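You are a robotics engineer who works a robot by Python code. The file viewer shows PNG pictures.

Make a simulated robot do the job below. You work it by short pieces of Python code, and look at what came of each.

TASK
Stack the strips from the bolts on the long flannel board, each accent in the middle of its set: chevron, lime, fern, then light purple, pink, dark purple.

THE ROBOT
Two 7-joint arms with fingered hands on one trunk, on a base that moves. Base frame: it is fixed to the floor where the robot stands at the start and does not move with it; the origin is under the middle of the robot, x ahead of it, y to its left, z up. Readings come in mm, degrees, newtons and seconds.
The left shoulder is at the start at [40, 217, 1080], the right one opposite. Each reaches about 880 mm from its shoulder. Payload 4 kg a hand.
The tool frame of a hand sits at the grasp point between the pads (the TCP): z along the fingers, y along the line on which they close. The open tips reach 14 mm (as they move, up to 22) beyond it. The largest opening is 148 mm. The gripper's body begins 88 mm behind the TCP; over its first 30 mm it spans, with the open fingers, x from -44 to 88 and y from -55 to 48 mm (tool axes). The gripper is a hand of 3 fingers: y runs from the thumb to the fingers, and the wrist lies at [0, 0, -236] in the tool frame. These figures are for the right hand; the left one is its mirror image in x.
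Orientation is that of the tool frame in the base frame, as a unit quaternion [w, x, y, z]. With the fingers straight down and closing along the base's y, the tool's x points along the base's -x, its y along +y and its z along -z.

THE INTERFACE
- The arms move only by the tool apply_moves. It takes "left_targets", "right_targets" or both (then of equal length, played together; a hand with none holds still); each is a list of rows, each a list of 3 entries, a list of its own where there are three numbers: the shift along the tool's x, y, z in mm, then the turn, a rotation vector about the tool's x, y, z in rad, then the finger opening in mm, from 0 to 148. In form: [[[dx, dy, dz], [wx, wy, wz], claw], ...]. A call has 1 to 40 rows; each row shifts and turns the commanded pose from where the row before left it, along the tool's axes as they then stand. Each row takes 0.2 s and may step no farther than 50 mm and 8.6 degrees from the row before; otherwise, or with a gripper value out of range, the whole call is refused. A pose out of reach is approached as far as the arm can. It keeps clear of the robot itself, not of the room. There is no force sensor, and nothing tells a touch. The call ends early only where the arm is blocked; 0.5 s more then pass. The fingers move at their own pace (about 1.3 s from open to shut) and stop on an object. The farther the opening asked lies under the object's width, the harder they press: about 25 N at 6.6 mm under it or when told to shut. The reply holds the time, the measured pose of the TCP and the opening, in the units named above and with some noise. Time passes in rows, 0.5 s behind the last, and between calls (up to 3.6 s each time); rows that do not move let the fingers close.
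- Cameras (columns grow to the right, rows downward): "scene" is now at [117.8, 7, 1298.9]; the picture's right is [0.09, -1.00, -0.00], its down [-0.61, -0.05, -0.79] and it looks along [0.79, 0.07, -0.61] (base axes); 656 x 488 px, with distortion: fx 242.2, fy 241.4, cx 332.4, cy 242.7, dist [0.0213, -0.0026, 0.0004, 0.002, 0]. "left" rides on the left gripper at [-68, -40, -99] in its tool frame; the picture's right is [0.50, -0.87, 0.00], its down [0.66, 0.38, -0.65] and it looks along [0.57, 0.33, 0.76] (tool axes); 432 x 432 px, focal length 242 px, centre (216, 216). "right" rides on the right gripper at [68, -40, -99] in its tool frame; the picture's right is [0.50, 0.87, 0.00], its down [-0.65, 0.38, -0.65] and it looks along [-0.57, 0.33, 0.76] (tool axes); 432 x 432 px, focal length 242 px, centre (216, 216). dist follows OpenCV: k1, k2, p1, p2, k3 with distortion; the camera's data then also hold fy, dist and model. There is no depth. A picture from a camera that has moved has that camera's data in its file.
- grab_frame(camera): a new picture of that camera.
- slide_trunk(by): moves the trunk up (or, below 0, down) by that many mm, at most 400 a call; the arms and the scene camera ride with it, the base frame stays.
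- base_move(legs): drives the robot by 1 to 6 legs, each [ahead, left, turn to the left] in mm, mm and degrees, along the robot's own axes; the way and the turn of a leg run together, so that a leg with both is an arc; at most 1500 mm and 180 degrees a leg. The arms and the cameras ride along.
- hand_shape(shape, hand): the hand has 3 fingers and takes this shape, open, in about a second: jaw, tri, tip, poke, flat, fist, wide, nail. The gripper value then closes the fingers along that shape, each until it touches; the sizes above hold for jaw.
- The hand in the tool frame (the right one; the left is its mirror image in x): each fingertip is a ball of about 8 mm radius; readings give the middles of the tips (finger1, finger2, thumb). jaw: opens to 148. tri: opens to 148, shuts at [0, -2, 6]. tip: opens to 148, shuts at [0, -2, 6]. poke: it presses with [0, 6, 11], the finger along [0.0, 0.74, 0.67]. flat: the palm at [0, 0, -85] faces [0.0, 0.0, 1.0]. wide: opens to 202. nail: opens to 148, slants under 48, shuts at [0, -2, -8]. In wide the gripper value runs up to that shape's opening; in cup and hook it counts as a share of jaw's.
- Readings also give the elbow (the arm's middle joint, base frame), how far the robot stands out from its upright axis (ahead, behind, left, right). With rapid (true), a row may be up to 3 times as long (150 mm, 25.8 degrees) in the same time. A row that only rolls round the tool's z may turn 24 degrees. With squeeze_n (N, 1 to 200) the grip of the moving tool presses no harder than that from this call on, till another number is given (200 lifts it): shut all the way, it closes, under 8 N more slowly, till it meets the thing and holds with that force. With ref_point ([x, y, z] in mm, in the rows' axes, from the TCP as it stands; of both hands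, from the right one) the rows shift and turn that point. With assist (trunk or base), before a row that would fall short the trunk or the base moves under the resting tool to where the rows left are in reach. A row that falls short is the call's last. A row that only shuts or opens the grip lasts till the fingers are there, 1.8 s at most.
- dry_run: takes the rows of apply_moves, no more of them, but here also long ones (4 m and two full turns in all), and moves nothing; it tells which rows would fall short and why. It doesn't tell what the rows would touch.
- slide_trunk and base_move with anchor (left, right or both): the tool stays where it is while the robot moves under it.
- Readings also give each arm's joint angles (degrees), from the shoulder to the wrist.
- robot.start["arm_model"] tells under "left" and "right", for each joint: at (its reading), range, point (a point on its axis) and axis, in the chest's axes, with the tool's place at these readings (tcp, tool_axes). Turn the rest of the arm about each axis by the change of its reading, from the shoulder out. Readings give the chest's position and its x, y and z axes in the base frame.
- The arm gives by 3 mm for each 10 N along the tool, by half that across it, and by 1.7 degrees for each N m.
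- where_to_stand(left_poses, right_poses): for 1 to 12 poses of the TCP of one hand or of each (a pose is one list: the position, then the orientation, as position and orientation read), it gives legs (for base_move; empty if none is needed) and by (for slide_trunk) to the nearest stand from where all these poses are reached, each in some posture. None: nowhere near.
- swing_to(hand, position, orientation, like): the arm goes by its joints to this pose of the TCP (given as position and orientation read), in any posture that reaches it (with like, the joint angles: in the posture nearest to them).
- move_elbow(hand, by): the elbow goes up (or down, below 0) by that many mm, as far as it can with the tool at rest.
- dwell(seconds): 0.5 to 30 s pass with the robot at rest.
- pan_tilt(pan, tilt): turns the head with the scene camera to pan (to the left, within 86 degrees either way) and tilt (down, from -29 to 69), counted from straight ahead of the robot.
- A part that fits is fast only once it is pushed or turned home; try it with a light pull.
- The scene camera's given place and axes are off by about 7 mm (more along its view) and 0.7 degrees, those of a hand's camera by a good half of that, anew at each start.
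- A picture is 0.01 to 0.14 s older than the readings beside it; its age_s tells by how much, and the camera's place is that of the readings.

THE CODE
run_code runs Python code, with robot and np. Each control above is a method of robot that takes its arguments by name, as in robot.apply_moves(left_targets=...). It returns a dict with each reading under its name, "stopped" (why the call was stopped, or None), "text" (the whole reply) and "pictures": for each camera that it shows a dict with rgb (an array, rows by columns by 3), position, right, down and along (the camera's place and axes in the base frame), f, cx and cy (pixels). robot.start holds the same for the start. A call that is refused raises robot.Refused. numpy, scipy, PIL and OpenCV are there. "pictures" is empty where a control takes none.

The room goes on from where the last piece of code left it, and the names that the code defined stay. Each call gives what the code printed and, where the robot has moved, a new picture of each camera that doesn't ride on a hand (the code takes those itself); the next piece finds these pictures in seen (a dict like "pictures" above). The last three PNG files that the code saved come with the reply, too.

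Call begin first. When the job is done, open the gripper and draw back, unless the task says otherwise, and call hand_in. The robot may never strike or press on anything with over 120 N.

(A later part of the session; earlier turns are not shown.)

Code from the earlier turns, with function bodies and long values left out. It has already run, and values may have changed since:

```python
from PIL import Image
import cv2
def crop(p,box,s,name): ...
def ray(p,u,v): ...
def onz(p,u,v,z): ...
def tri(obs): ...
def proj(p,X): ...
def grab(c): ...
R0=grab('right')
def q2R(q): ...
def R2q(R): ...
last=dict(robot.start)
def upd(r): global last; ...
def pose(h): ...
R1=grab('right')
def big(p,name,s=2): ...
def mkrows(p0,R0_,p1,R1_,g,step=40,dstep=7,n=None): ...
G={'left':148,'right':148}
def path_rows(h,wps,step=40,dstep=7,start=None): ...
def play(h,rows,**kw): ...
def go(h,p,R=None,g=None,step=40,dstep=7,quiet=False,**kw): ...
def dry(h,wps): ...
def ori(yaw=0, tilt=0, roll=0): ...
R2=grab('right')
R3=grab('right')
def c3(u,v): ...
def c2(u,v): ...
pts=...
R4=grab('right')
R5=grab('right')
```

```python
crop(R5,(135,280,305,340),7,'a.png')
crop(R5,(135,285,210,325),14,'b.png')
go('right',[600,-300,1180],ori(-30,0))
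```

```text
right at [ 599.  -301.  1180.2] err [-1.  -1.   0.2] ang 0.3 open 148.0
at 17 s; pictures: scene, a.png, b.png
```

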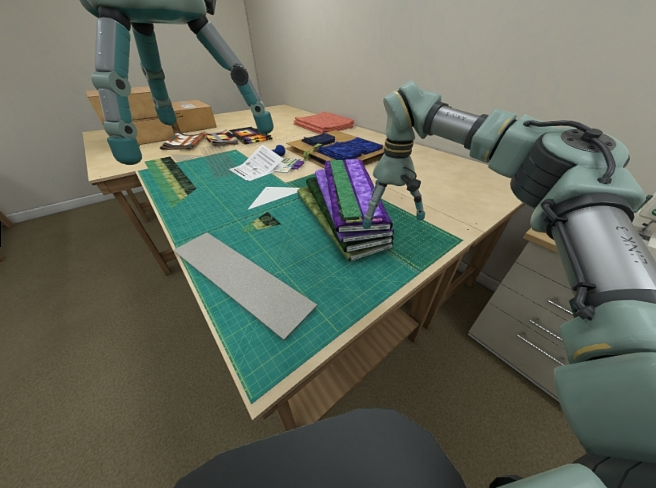

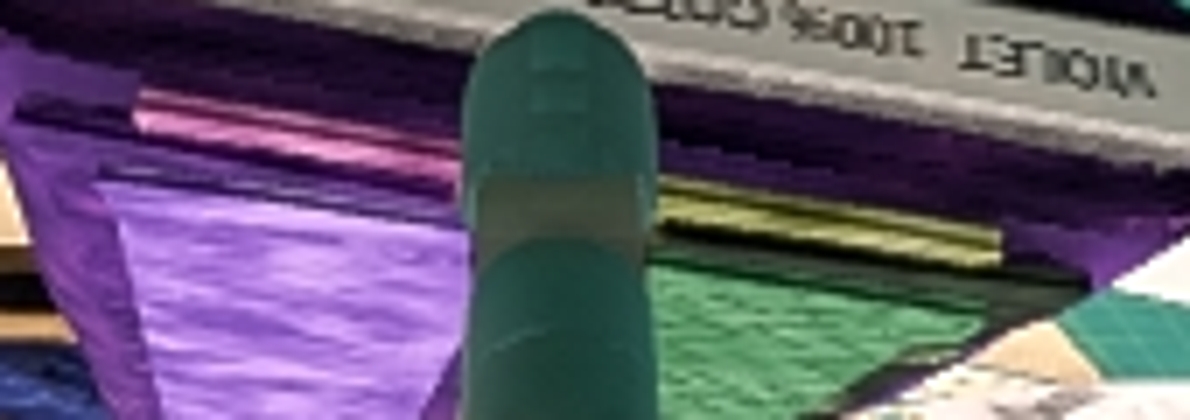

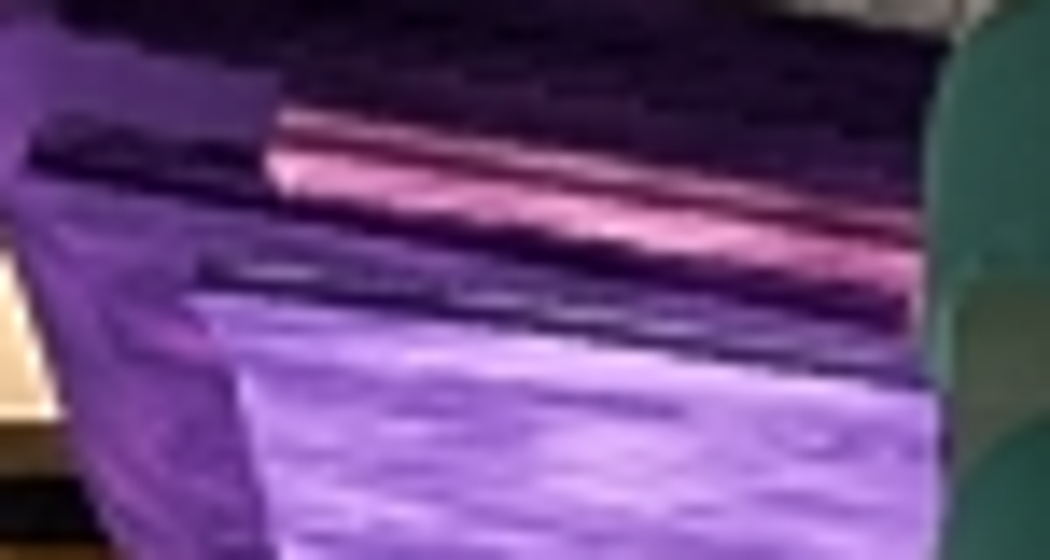

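```python
def cc(p,x0,y0,s): return lambda u,v:(p,x0+(u+.5)/s-.5,y0+(v+.5)/s-.5)
c4=cc(R4,115,170,6);c5=cc(R5,135,280,7)
more={'pinkR':((192,95),(134,112)),'pinkL':((577,158),None),'limeR':((680,177),None),'limeL':((1049,242),(1003,250)),'fernR':((718,252),None),'fernL':((1131,312),(1092,293)),'chevR':((618,298),None),'chevL':((1028,363),(985,315)),'lpR':((150,230),(93,184)),'lpL':((579,288),None)}
P={}
for k,(a,b) in pts.items():
    o=[c3(*a),c2(*b),c4(*more[k][0])]+([c5(*more[k][1])] if more[k][1] else [])
    P[k],e=tri(o);print(k,P[k],e)
print('far lp',onz(R3,277/2,783/2,1064),onz(R3,346/2,786/2,1064),onz(R2,312/2,693/2,1064),onz(R2,361/2,695/2,1064))
for sh in ['jaw','tip','tri','nail']:
    upd(robot.hand_shape(shape=sh,hand='right'))
    for g in [70,50,35,20,8,0]:
        r=play('right',[[[0,0,0],[0,0,0],g]])
        print(sh,g,r['right_opening'],r['right_fingertips'])
        if g==35: globals()['im_'+sh]=grab('right')['rgb']
Image.fromarray(np.vstack([np.hstack([im_jaw,im_tip]),np.hstack([im_tri,im_nail])])).save('a.png')
```

```text
pinkR [ 728.2 -360.8 1063.7] [0.5, 1.3, 0.9, 1.0]
pinkL [ 733.2 -309.  1066.8] [0.7, 1.2, 1.2]
limeR [ 737.9 -294.9 1064.2] [1.2, 1.0, 1.3]
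limeL [ 748.  -242.1 1062.4] [0.6, 1.5, 1.7, 1.4]
fernR [ 750.9 -288.9 1066.3] [1.1, 1.1, 1.2]
fernL [ 762.1 -227.1 1062.9] [0.7, 1.4, 1.5, 1.6]
chevR [ 762.3 -302.9 1066.4] [1.2, 0.9, 1.1]
chevL [ 772.3 -240.  1065.4] [0.8, 1.1, 1.6, 1.1]
lpR [ 751.8 -371.1 1067.8] [0.8, 1.2, 0.8, 0.8]
lpL [ 757.6 -308.8 1068.9] [1.0, 1.1, 1.2]
far lp [1269.3 -478.5 1064. ] [1283.7 -397.1 1064. ] [1270.4 -464.7 1064. ] [1276.2 -397.5 1064. ]
jaw 70 69.2 [[35.5, 20.4, 5.6], [-36.3, 21.1, 6.1], [-0.5, -42.3, 6.1]]
jaw 50 50.4 [[27.8, 16.9, 6.0], [-28.3, 16.6, 6.5], [0.3, -32.4, 5.3]]
jaw 35 34.2 [[20.8, 12.6, 5.5], [-20.9, 11.4, 6.2], [-0.3, -25.1, 5.8]]
jaw 20 19.0 [[14.6, 7.2, 4.9], [-15.0, 8.8, 5.2], [-1.3, -17.5, 6.4]]
jaw 8 7.9 [[10.2, 6.2, 4.7], [-10.7, 6.1, 4.8], [0.0, -11.8, 5.7]]
jaw 0 0.0 [[5.4, 3.0, 4.9], [-5.1, 4.1, 4.3], [0.1, -5.0, 5.4]]
tip 70 69.1 [[37.0, 21.0, 5.9], [-36.3, 20.3, 5.7], [-0.2, -43.7, 5.8]]
tip 50 49.9 [[28.4, 16.3, 5.7], [-29.3, 16.2, 6.3], [0.5, -32.6, 6.4]]
tip 35 34.5 [[20.0, 12.3, 4.6], [-21.5, 14.3, 4.3], [0.2, -25.0, 5.9]]
tip 20 18.8 [[14.5, 7.7, 6.1], [-15.5, 9.3, 6.5], [0.2, -17.3, 5.9]]
tip 8 8.0 [[10.3, 5.7, 5.9], [-9.6, 6.0, 5.9], [0.2, -11.9, 6.0]]
tip 0 0.0 [[4.8, 4.8, 5.8], [-4.4, 3.8, 5.3], [-0.1, -5.2, 6.4]]
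tri 70 68.4 [[37.7, 21.3, 6.1], [-36.7, 21.1, 6.1], [-0.3, -42.4, 6.1]]
tri 50 48.2 [[28.0, 15.6, 5.2], [-28.0, 16.2, 6.2], [-0.9, -32.6, 6.0]]
tri 35 35.6 [[20.5, 12.4, 6.0], [-22.3, 13.2, 5.7], [0.4, -25.0, 5.8]]
tri 20 19.6 [[13.8, 8.4, 5.5], [-14.8, 9.1, 5.4], [0.0, -16.6, 6.0]]
tri 8 10.6 [[5.6, 2.8, 3.3], [-5.8, 2.6, 1.6], [-0.8, -7.7, 3.7]]
tri 0 0.3 [[4.7, 3.4, 5.1], [-4.5, 3.2, 5.2], [-0.1, -5.9, 4.9]]
nail 70 69.5 [[30.2, 18.1, 4.4], [-31.1, 18.7, 4.6], [0.1, -40.0, 4.7]]
nail 50 50.4 [[28.4, 16.0, -7.8], [-27.8, 15.8, -7.4], [0.0, -32.3, -5.9]]
nail 35 34.3 [[20.7, 11.0, -10.3], [-19.2, 11.0, -9.9], [-0.1, -23.4, -8.9]]
nail 20 19.7 [[14.3, 9.2, -8.0], [-14.6, 8.8, -7.9], [-0.1, -18.5, -7.8]]
nail 8 8.3 [[9.7, 5.0, -8.9], [-10.2, 5.9, -9.0], [-0.3, -11.8, -7.5]]
nail 0 0.0 [[4.7, 3.7, -9.3], [-6.9, 2.8, -8.1], [-0.1, -5.4, -9.1]]
at 52 s; pictures: scene, a.png
```

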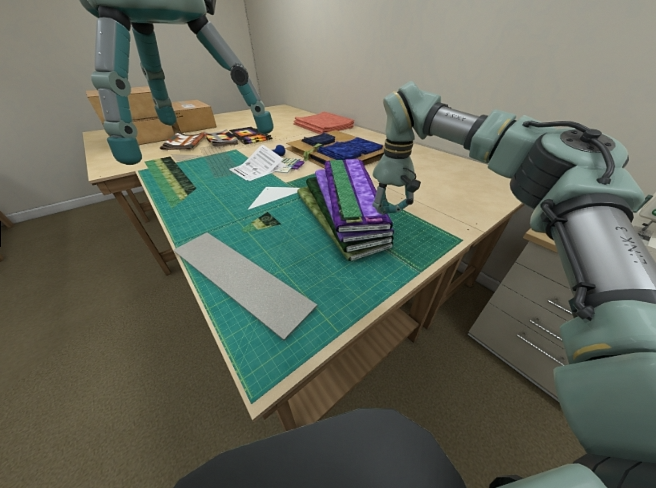

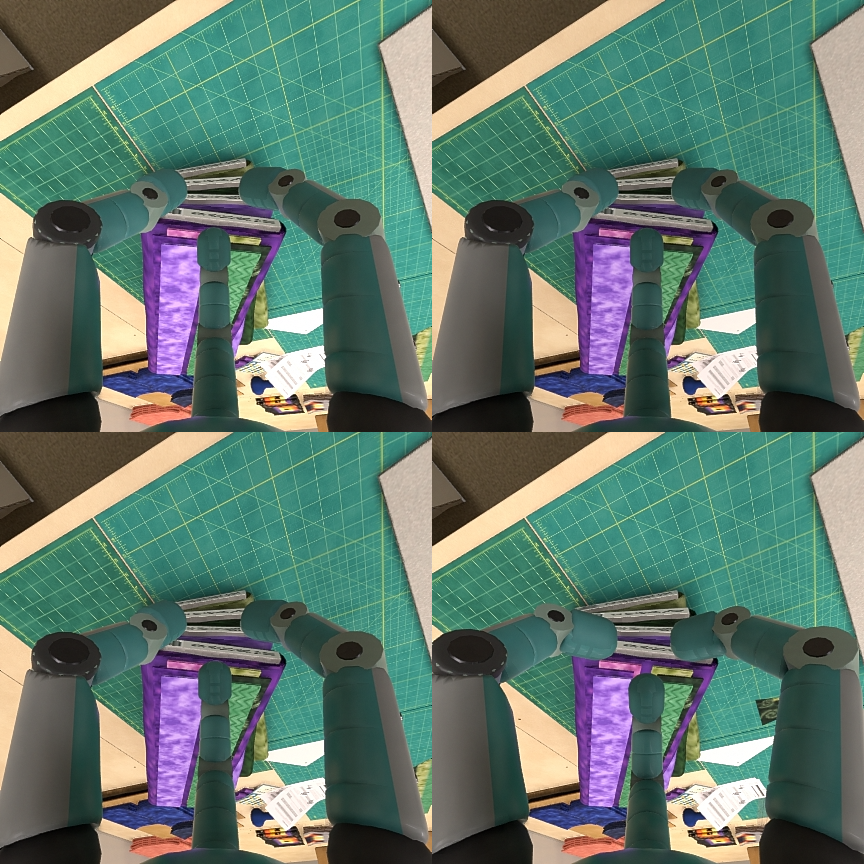

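```python
upd(robot.hand_shape(shape='jaw',hand='right'));G['right']=148
go('right',[450,-280,1250],ori(-30,0))
upd(robot.pan_tilt(pan=-70,tilt=55));S2=grab('scene');big(S2,'a.png')
upd(robot.pan_tilt(pan=60,tilt=55));S3=grab('scene');big(S3,'b.png')
upd(robot.pan_tilt(pan=5,tilt=45));S4=grab('scene');big(S4,'c.png')
```

```text
right at [ 448.1 -280.8 1248.4] err [-1.9 -0.8 -1.6] ang 0.3 open 147.5
at 61 s; pictures: scene, a.png, b.png, c.png
```

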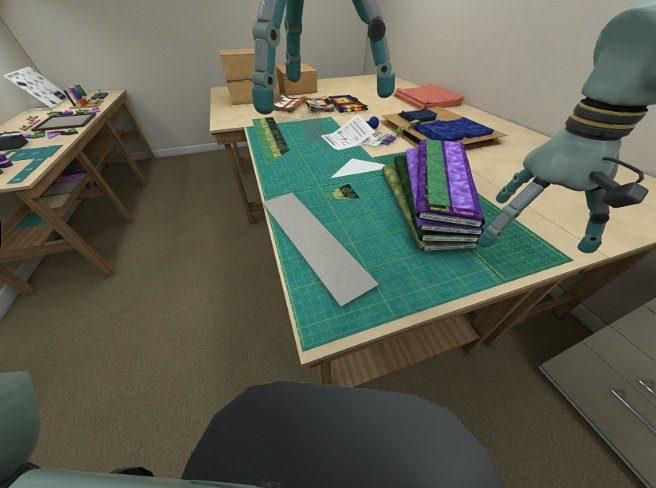

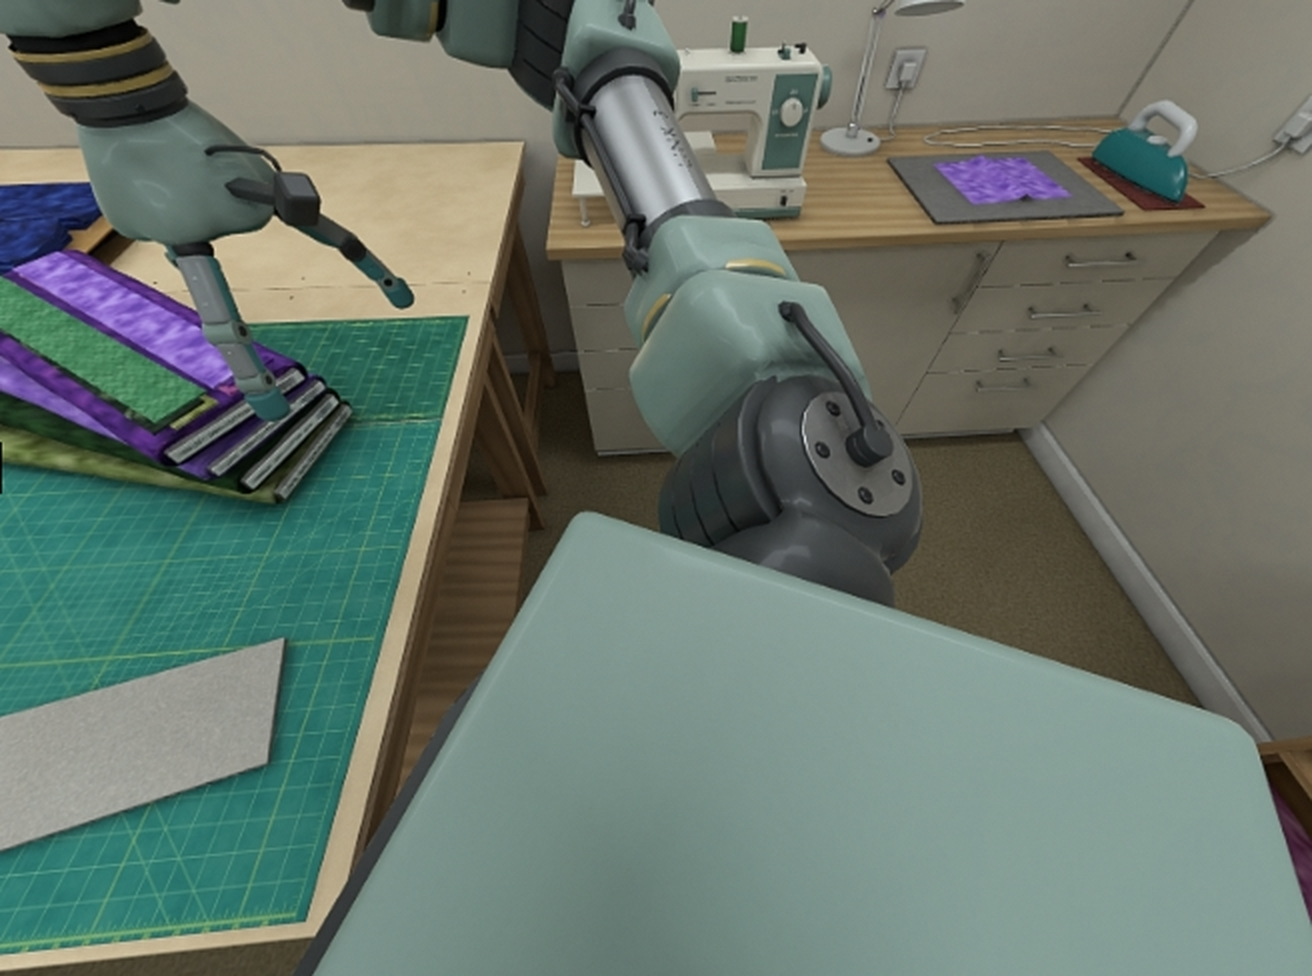

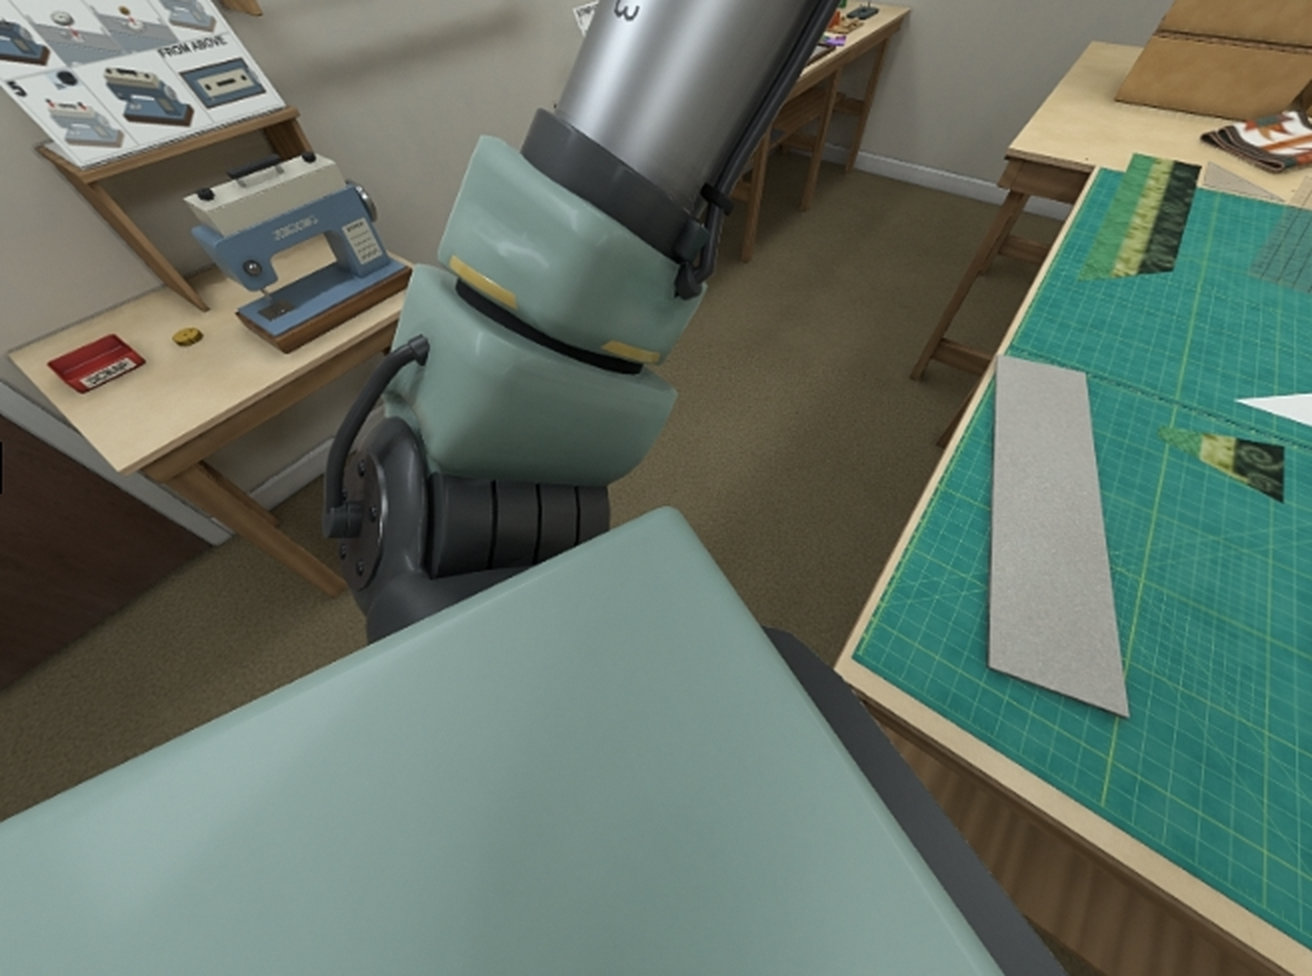

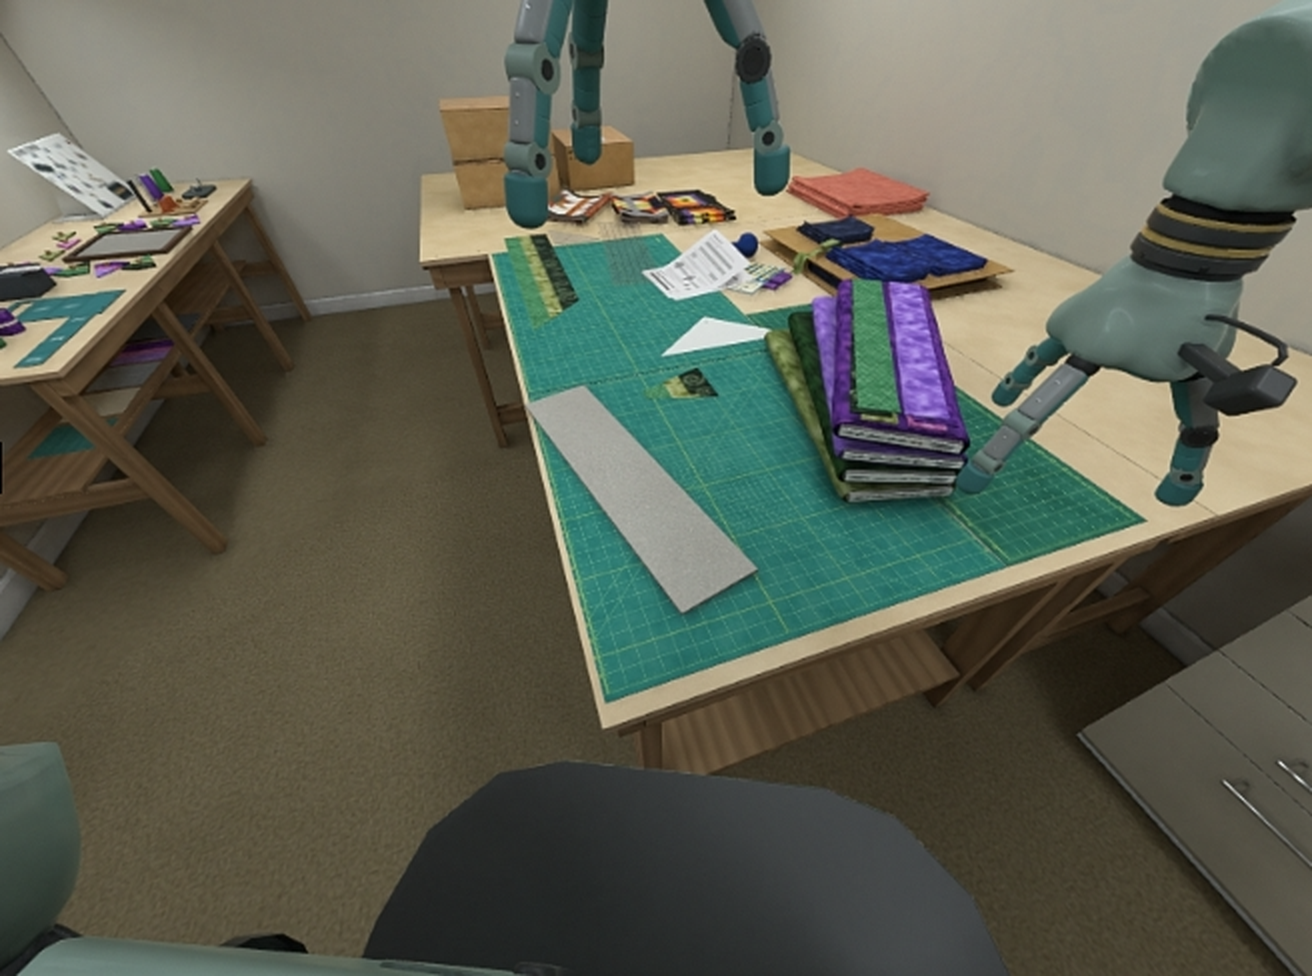

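```python
for n,p,u,v,z in [('cab floor',S2,600,455,0),('cab floor2',S2,1030,430,0),('wall',S2,1250,740,0),('cab top',S2,548,252,900),('cab top2',S2,1272,215,900),('desk L',S3,122,470,750),('desk L leg',S3,335,595,0),('desk2',S4,220,550,0),('tbl corner',S4,605,728,900),('tbl front',S4,1200,530,900),('tbl left',S4,490,255,900)]:
    print(n,onz(p,u/2,v/2,z))
def ortho(p,z,cx,cy,w,h,s=1.0,yaw=0):
    # picture: up = direction yaw, s px per mm
    W,H=int(w*s),int(h*s)
    uu,vv=np.meshgrid(np.arange(W),np.arange(H))
    a=(H/2-vv)/s;b=(W/2-uu)/s
    c,sn=np.cos(np.radians(yaw)),np.sin(np.radians(yaw))
    X=np.stack([cx+a*c-b*sn,cy+a*sn+b*c,np.full(a.shape,z,float)],-1).reshape(-1,3)
    Xc=X-np.array(p['position']);zc=Xc@p['along'];x=(Xc@p['right'])/zc;y=(Xc@p['down'])/zc
    if 'dist' in p:
        k1,k2,p1,p2,_=p['dist'];r2=x*x+y*y;f=1+k1*r2+k2*r2*r2
        x,y=x*f+2*p1*x*y+p2*(r2+2*x*x),y*f+p1*(r2+2*y*y)+2*p2*x*y
    u=p['cx']+p['f']*x;v=p['cy']+p.get('fy',p['f'])*y
    u[zc<1]=-1
    return cv2.remap(p['rgb'],u.reshape(H,W).astype('f4'),v.reshape(H,W).astype('f4'),cv2.INTER_CUBIC)
dry('right',[([520,-60,1150],ori(5,0))])
go('right',[520,-60,1150],ori(5,0))
R6=grab('right');big(R6,'a.png')
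go('right',[430,-100,1050],ori(0,5))
R7=grab('right');big(R7,'b.png')
```

```text
cab floor [  692.4 -1100.7     0. ]
cab floor2 [ -883.1 -1816.1     0. ]
wall [-1358.7  -807.6     0. ]
cab top [ 654.8 -969.4  900. ]
cab top2 [ -870.7 -1676.5   900. ]
desk L [-550.9 1063.8  750. ]
desk L leg [-560.6 1132.     0. ]
desk2 [1108.7 1809.6    0. ]
tbl corner [306.   94.3 900. ]
tbl front [ 686.2 -789.1  900. ]
tbl left [1741.7  732.7  900. ]
every row is in reach
right fingertips at the last pose, as now bent (base frame): [[446.0, -24.0, 1144.0], [588.0, -12.0, 1144.0], [528.0, -141.0, 1144.0]]
right at [ 520.3  -58.7 1149.7] err [ 0.3  1.3 -0.3] ang 0.5 open 147.5
right at [ 430.4 -102.5 1050.7] err [ 0.4 -2.5  0.7] ang 0.2 open 147.5
at 65 s; pictures: scene, a.png, b.png
```

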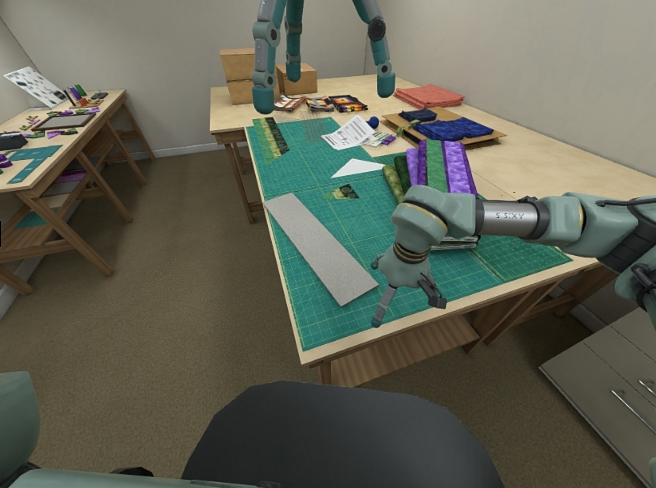

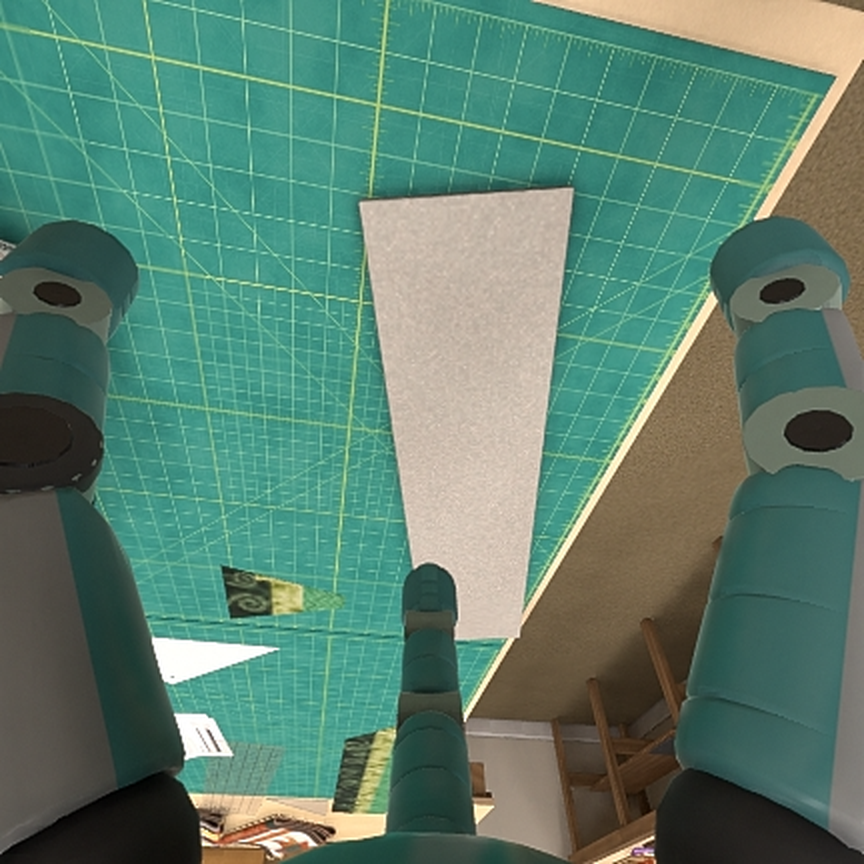

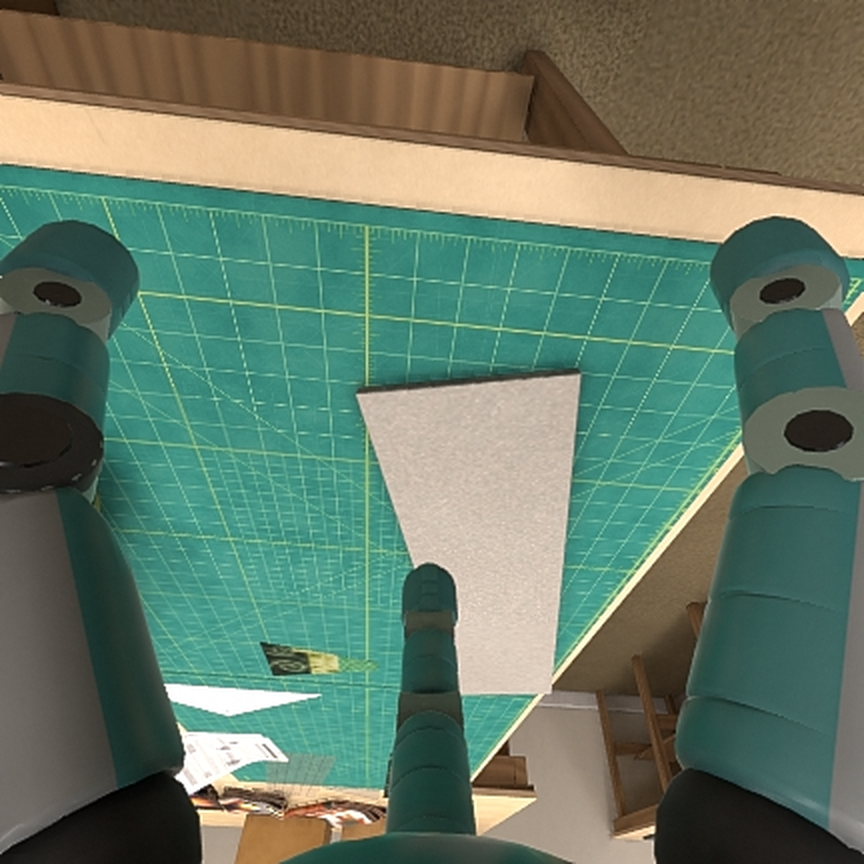

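```python
h=lambda p,u,v:(p,(u+.5)/2-.5,(v+.5)/2-.5)
print('nearR',tri([h(R6,359,202),h(R7,357,395),h(R0,475,421),h(R1,462,318)]))
print('nearL',tri([h(R6,574,188),h(R7,580,374),h(R0,617,405),h(R1,568,304)]))
print('farL',tri([h(R6,520,637),h(R7,551,693),h(R0,583,670),h(R1,557,564)]))
print('farR',tri([h(R0,505,675),h(R1,492,570)]))
print('mat cross',tri([h(R6,379,106),h(R7,367,315),h(R0,492,365),h(R1,474,273)]))
for p,u,v in [(R6,520,637),(R7,551,693),(R0,583,670),(R1,557,564),(R0,505,675),(R1,492,570)]: print(onz(*h(p,u,v),907))
im=np.hstack([ortho(p,907,740,145,300,760,1.2,39) for p in (R6,R1,S4)]);Image.fromarray(im).save('a.png')
```

```text
nearR (array([559.7, -92.2, 909.4]), [0.8, 1.4, 1.5, 1.2])
nearL (array([473. ,  18.1, 908.3]), [1.3, 0.7, 0.8, 0.8])
farL (array([944.6, 389.4, 909.3]), [2.3, 2.1, 2.0, 1.3])
farR (array([1038.1,  287.2,  903.9]), [1.4, 1.4])
mat cross (array([ 505.9, -109. ,  897.3]), [2.3, 4.7, 4.7, 2.0])
[949.4 396.6 907. ]
[950.7 392.1 907. ]
[945.2 392.5 907. ]
[947.9 390.9 907. ]
[1031.3  283.6  907. ]
[1035.3  283.2  907. ]
at 65 s; pictures: a.png
```

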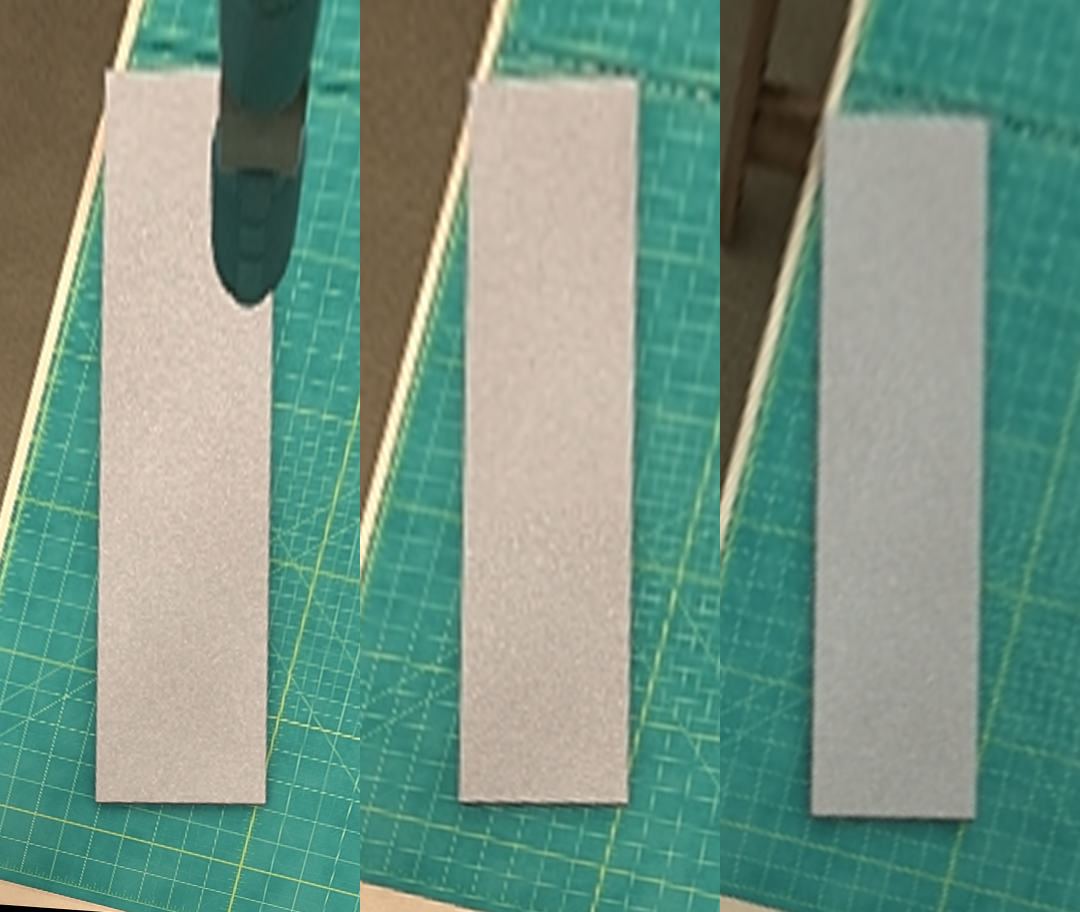

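```python
TA=np.array([0.910,0.415]);TE=np.array([0.415,-0.910]);TC=np.array([312,98.])
def T(a,e): return TC+a*TA+e*TE
def Tinv(p): d=np.array(p[:2])-TC; return np.array([d@TA,d@TE])
def base(): return np.array(last['robot x, y, heading'],float)
def base_to(xy,hd,**kw):
    b=base();c,s=np.cos(np.radians(b[2])),np.sin(np.radians(b[2]))
    d=np.array(xy)-b[:2]
    # translate, then turn
    legs=[[float(c*d[0]+s*d[1]),float(-s*d[0]+c*d[1]),0.]]
    if np.linalg.norm(d)<3: legs=[]
    if abs(hd-b[2])>0.5: legs.append([0,0,float(hd-b[2])])
    r=upd(robot.base_move(legs=legs,**kw));print('base',base(),'T',Tinv(base()),r['stopped']);return r
go('right',[420,-250,1250],ori(-30,0))
dry('left',[([380,330,1300],ori(0,0))])
go('left',[380,330,1300],ori(0,0))
r=base_to(T(-320,170),24.5);print(r['text'])
```

```text
right at [ 422.2 -250.3 1250.5] err [ 2.2 -0.3  0.5] ang 0.3 open 147.5
every row is in reach
left fingertips at the last pose, as now bent (base frame): [[450.0, 372.0, 1294.0], [308.0, 372.0, 1293.0], [379.0, 249.0, 1294.0]]
left at [ 381.   331.8 1299.4] err [ 1.   1.8 -0.6] ang 0.1 open 147.6
base [  93.4 -191.4   24.5] T [-319.   172.6] None
time_s: 72.5
left_position: [303.3, 266.1, 1299.3]
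left_orientation: [0.0, -0.213, 0.977, -0.001]
left_opening: 147.6
left_shape: jaw
left_fingertips: [[-71.1, 41.2, 5.5], [70.6, 40.4, 5.4], [0.2, -81.8, 6.3]]
left_joint angles: [141.9, 59.2, -112.7, 109.7, -105.0, 129.1, -87.4]
left_elbow: [42.0, 354.0, 1459.2]
right_position: [582.0, -242.5, 1250.2]
right_orientation: [-0.002, 0.046, 0.999, -0.001]
right_opening: 147.5
right_shape: jaw
right_fingertips: [[71.1, 41.4, 5.5], [-71.1, 41.0, 6.2], [1.1, -81.9, 6.0]]
right_joint angles: [114.1, 49.7, -86.8, 110.5, -115.3, 131.5, 135.8]
right_elbow: [541.7, -510.1, 1408.1]
trunk travel left (down, up): [-470.0, 36.0]
robot x, y, heading: [93.4, -191.4, 24.5]
stands out: [512.0, 276.0, 591.0, 543.0]
chest position: [100.5, -191.0, 1299.6]
chest axes: [[0.9104, 0.4137, -0.004], [-0.4137, 0.9104, 0.0005], [0.0038, 0.0012, 1.0]]
head pan, tilt: [5.0, 45.0]
at 72 s; pictures: scene
```

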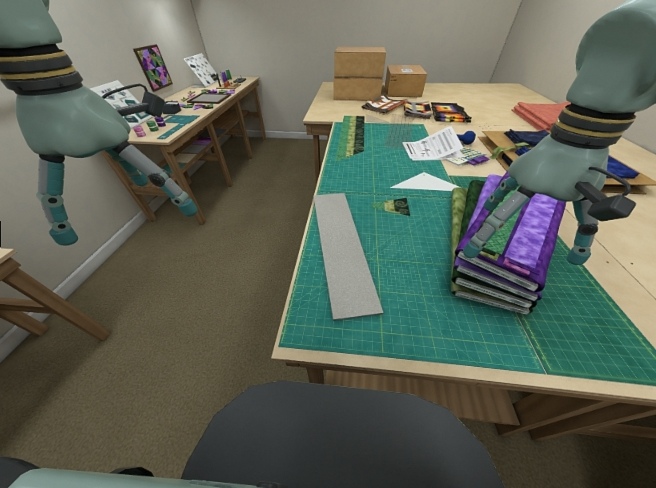

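```python
upd(robot.pan_tilt(pan=-25,tilt=40))
dry('right',[([720,-270,1250],ori(-38,0)),([800,-278,1120],ori(-38,0)),([800,-278,1080],ori(-38,0))])
go('right',[720,-270,1250],ori(-38,0))
R8=grab('right')
go('right',[780,-275,1140],ori(-38,0))
R9=grab('right');big(R9,'b.png')
im=np.hstack([ortho(p,1066,1000,-340,260,660,1.4,-8) for p in (R2,R8,R9)]);Image.fromarray(im).save('a.png')
print(last['right_joint angles'],last['right_elbow'])
```

```text
every row is in reach
right fingertips at the last pose, as now bent (base frame): [[770.0, -203.0, 1073.0], [882.0, -290.0, 1073.0], [750.0, -344.0, 1073.0]]
right at [ 720.2 -268.9 1248.5] err [ 0.2  1.1 -1.5] ang 0.4 open 147.5
right at [ 779.8 -275.9 1141.9] err [-0.2 -0.9  1.9] ang 0.2 open 147.5
[99.7, 43.8, -92.6, 68.1, -125.4, 118.5, 136.7] [571.7, -468.0, 1345.8]
at 77 s; pictures: scene, b.png, a.png
```

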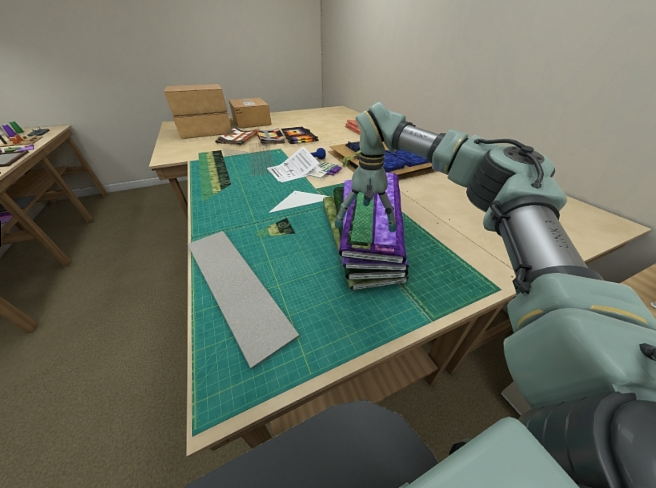

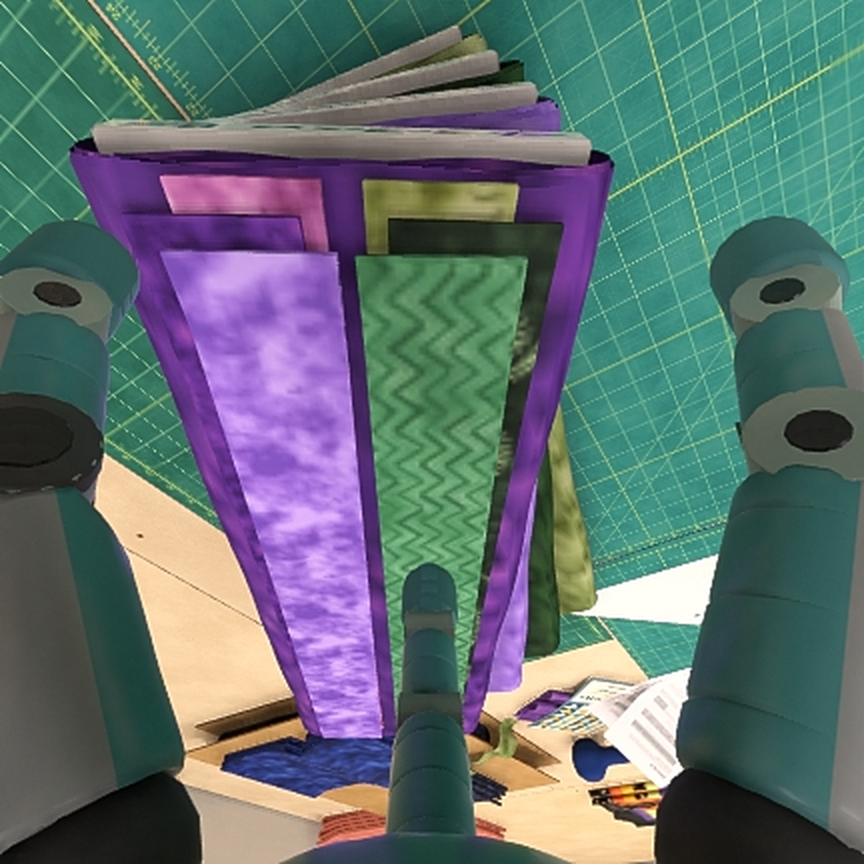

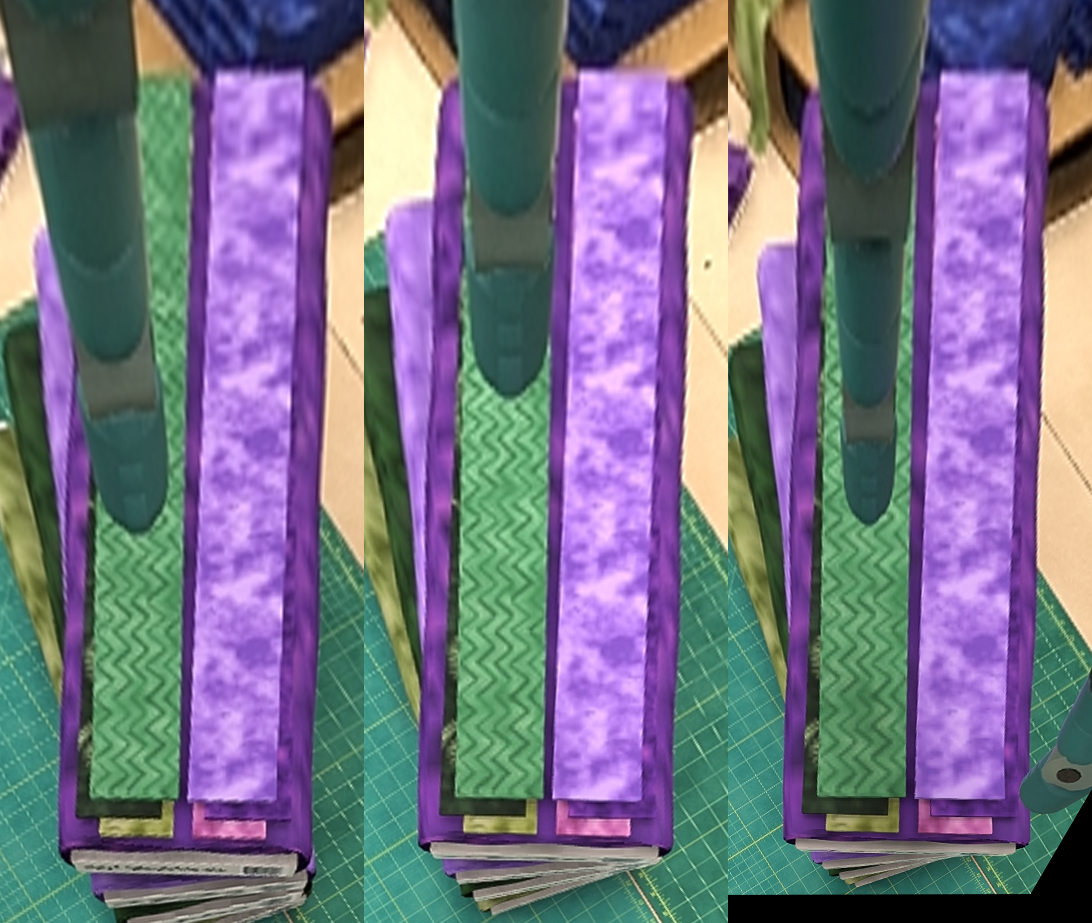

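```python
def dirv(d): return np.array([np.cos(np.radians(d)),np.sin(np.radians(d))])
sd=-9.3
e0=np.array([767.1,-272.6]);pc=e0+45*dirv(sd)
Rp=ori(sd-30,0)
go('right',[*pc,1110],Rp,g=44)
play('right',[[[0,0,0],[0,0,0],44]])
go('right',[*pc,1092],Rp,step=10)
def dz(h,d,g=None):
    R=pose(h)[1]
    return play(h,[[R.inv().apply([0,0,d]).tolist(),[0,0,0],G[h] if g is None else g]])
ims=[];z=1092
for i in range(8):
    r=dz('right',-2);z-=2
    p=grab('right');ims.append(p)
    print(z,r['right_position'],r['right_opening'],r['right_fingertips'],r['trunk travel left (down, up)'])
big(ims[-1],'a.png')
```

```text
right at [ 813.1 -281.9 1109.7] err [ 1.6 -2.  -0.3] ang 0.4 open 89.7
right at [ 810.8 -278.7 1092.8] err [-0.7  1.2  0.8] ang 0.3 open 44.9
1090 [811.1, -279.6, 1090.8] 44.9 [[26.0, 15.3, 4.6], [-26.3, 14.7, 6.3], [-0.1, -29.8, 6.5]] [-470.0, 36.0]
1088 [810.7, -279.7, 1088.9] 44.9 [[26.0, 15.3, 4.6], [-26.3, 14.7, 6.3], [-0.1, -29.8, 6.5]] [-470.0, 36.0]
1086 [809.8, -279.0, 1085.2] 44.9 [[26.0, 15.3, 4.6], [-26.3, 14.7, 6.3], [-0.1, -29.8, 6.5]] [-470.0, 36.0]
1084 [811.7, -279.5, 1082.9] 44.9 [[26.0, 15.3, 4.6], [-26.3, 14.7, 6.3], [-0.1, -29.8, 6.5]] [-470.0, 36.0]
1082 [811.3, -279.7, 1082.2] 44.9 [[26.0, 15.3, 4.6], [-26.3, 14.7, 6.3], [-0.1, -29.8, 6.5]] [-470.0, 36.0]
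1080 [810.1, -278.0, 1079.6] 44.9 [[26.0, 15.3, 4.6], [-26.3, 14.7, 6.3], [-0.1, -29.8, 6.5]] [-470.0, 36.0]
1078 [810.5, -278.6, 1077.9] 44.9 [[26.0, 15.3, 4.6], [-26.3, 14.7, 6.3], [-0.1, -29.8, 6.5]] [-470.0, 36.0]
1076 [811.6, -280.7, 1076.0] 44.9 [[26.0, 15.3, 4.6], [-26.3, 14.7, 6.3], [-0.1, -29.8, 6.5]] [-470.0, 36.0]
at 85 s; pictures: scene, a.png
```

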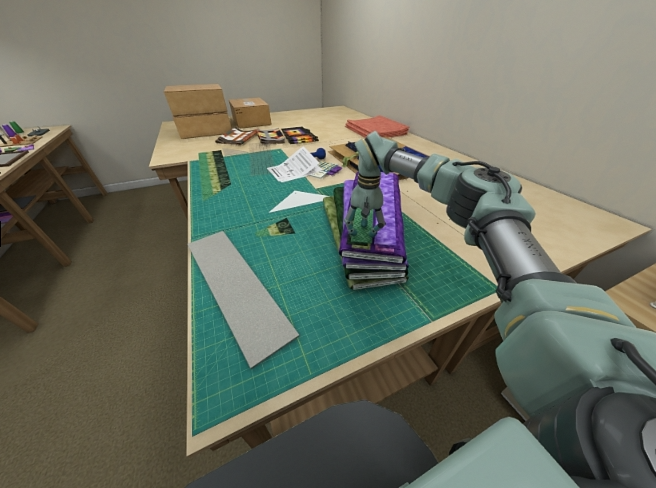

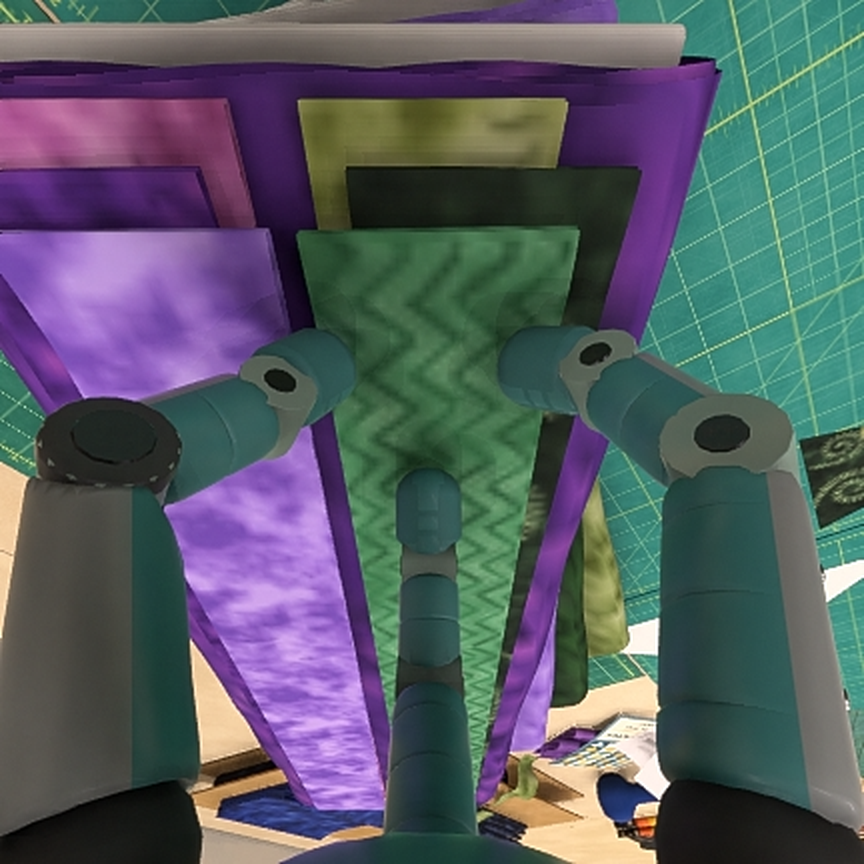

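```python
def affine(p,q,box):
    a=cv2.cvtColor(p['rgb'],cv2.COLOR_RGB2GRAY).astype('f4');b=cv2.cvtColor(q['rgb'],cv2.COLOR_RGB2GRAY).astype('f4')
    m=np.zeros(a.shape,'u1');m[box[1]:box[3],box[0]:box[2]]=255
    W=np.eye(2,3,dtype='f4')
    cc_,W=cv2.findTransformECC(a,b,W,cv2.MOTION_AFFINE,(3,100,1e-6),m,3)
    return W
for i in range(1,len(ims)):
    W=affine(ims[i-1],ims[i],(20,30,330,150));print(i,round((W[0,0]-1)*100,2))
for i in range(4):
    r=dz('right',-1);z-=1
    p=grab('right');W=affine(ims[-1],p,(20,30,330,150));ims.append(p)
    print(z,round((W[0,0]-1)*100,2),r['right_position'],r['right_opening'],r['right_fingertips'])
big(ims[-1],'a.png')
```

```text
1 0.93
2 1.17
3 1.94
4 0.65
5 1.99
6 1.13
7 1.87
1075 0.13 [811.1, -280.9, 1075.7] 44.9 [[26.0, 15.3, 4.6], [-26.3, 14.7, 6.3], [-0.1, -29.8, 6.5]]
1074 1.2 [811.5, -278.3, 1074.1] 44.9 [[26.0, 15.3, 4.6], [-26.3, 14.7, 6.3], [-0.1, -29.8, 6.5]]
1073 0.11 [811.1, -278.5, 1073.7] 44.9 [[26.0, 15.3, 4.6], [-26.3, 14.7, 6.3], [-0.1, -29.8, 6.5]]
1072 1.43 [811.2, -280.1, 1072.4] 44.9 [[26.0, 15.3, 4.6], [-26.3, 14.7, 6.3], [-0.1, -29.8, 6.5]]
at 87 s; pictures: scene, a.png
```

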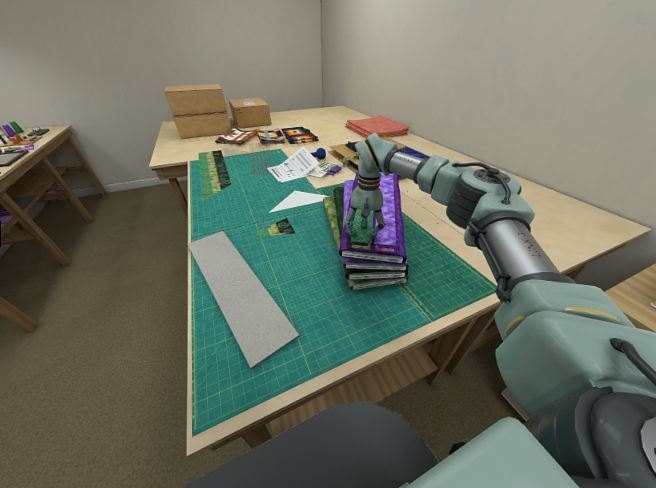

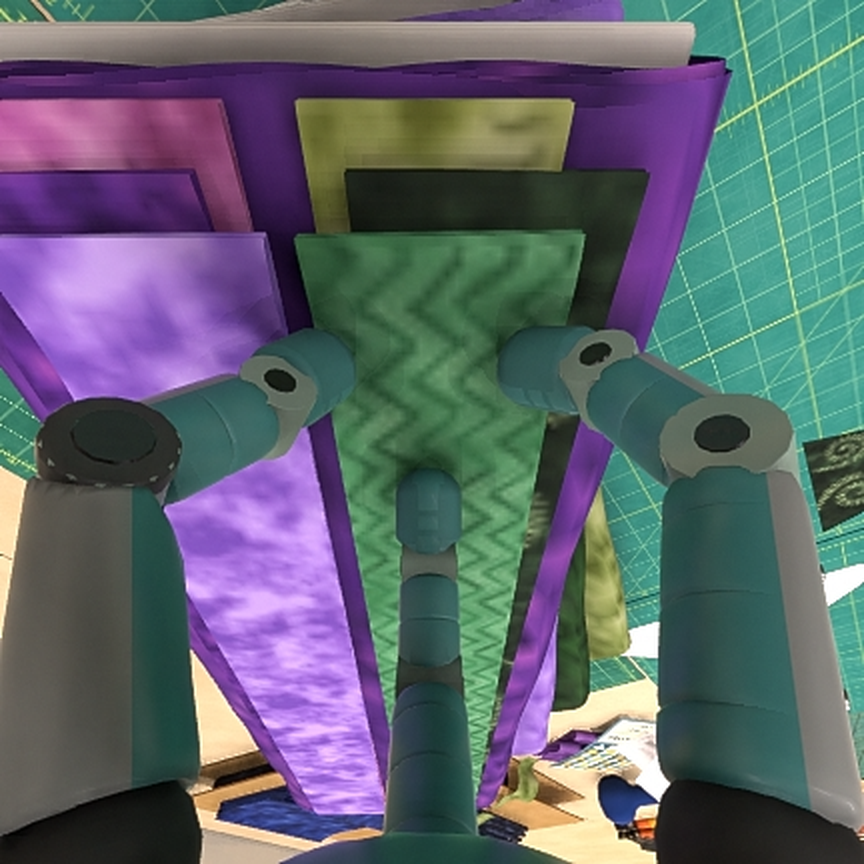

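```python
for i in range(5):
    r=dz('right',-1);z-=1
    p=grab('right');W=affine(ims[-1],p,(20,30,330,150));ims.append(p)
    print(z,round((W[0,0]-1)*100,2),r['right_position'],r['right_orientation'],r['right_opening'],r['right_fingertips'])
    if r['right_position'][2]-z>2.5 or r['right_fingertips'][0]!=[26.0, 15.3, 4.6]: break
big(ims[-1],'a.png')
```

```text
1071 0.04 [811.6, -278.1, 1071.8] [-0.002, 0.337, 0.941, 0.002] 45.0 [[26.0, 15.3, 4.6], [-26.3, 14.7, 6.3], [-0.1, -29.8, 6.5]]
1070 0.35 [811.0, -278.9, 1071.2] [-0.001, 0.336, 0.942, 0.001] 45.0 [[25.1, 14.8, 5.9], [-26.3, 14.7, 6.3], [-0.1, -29.8, 6.5]]
at 88 s; pictures: scene, a.png
```

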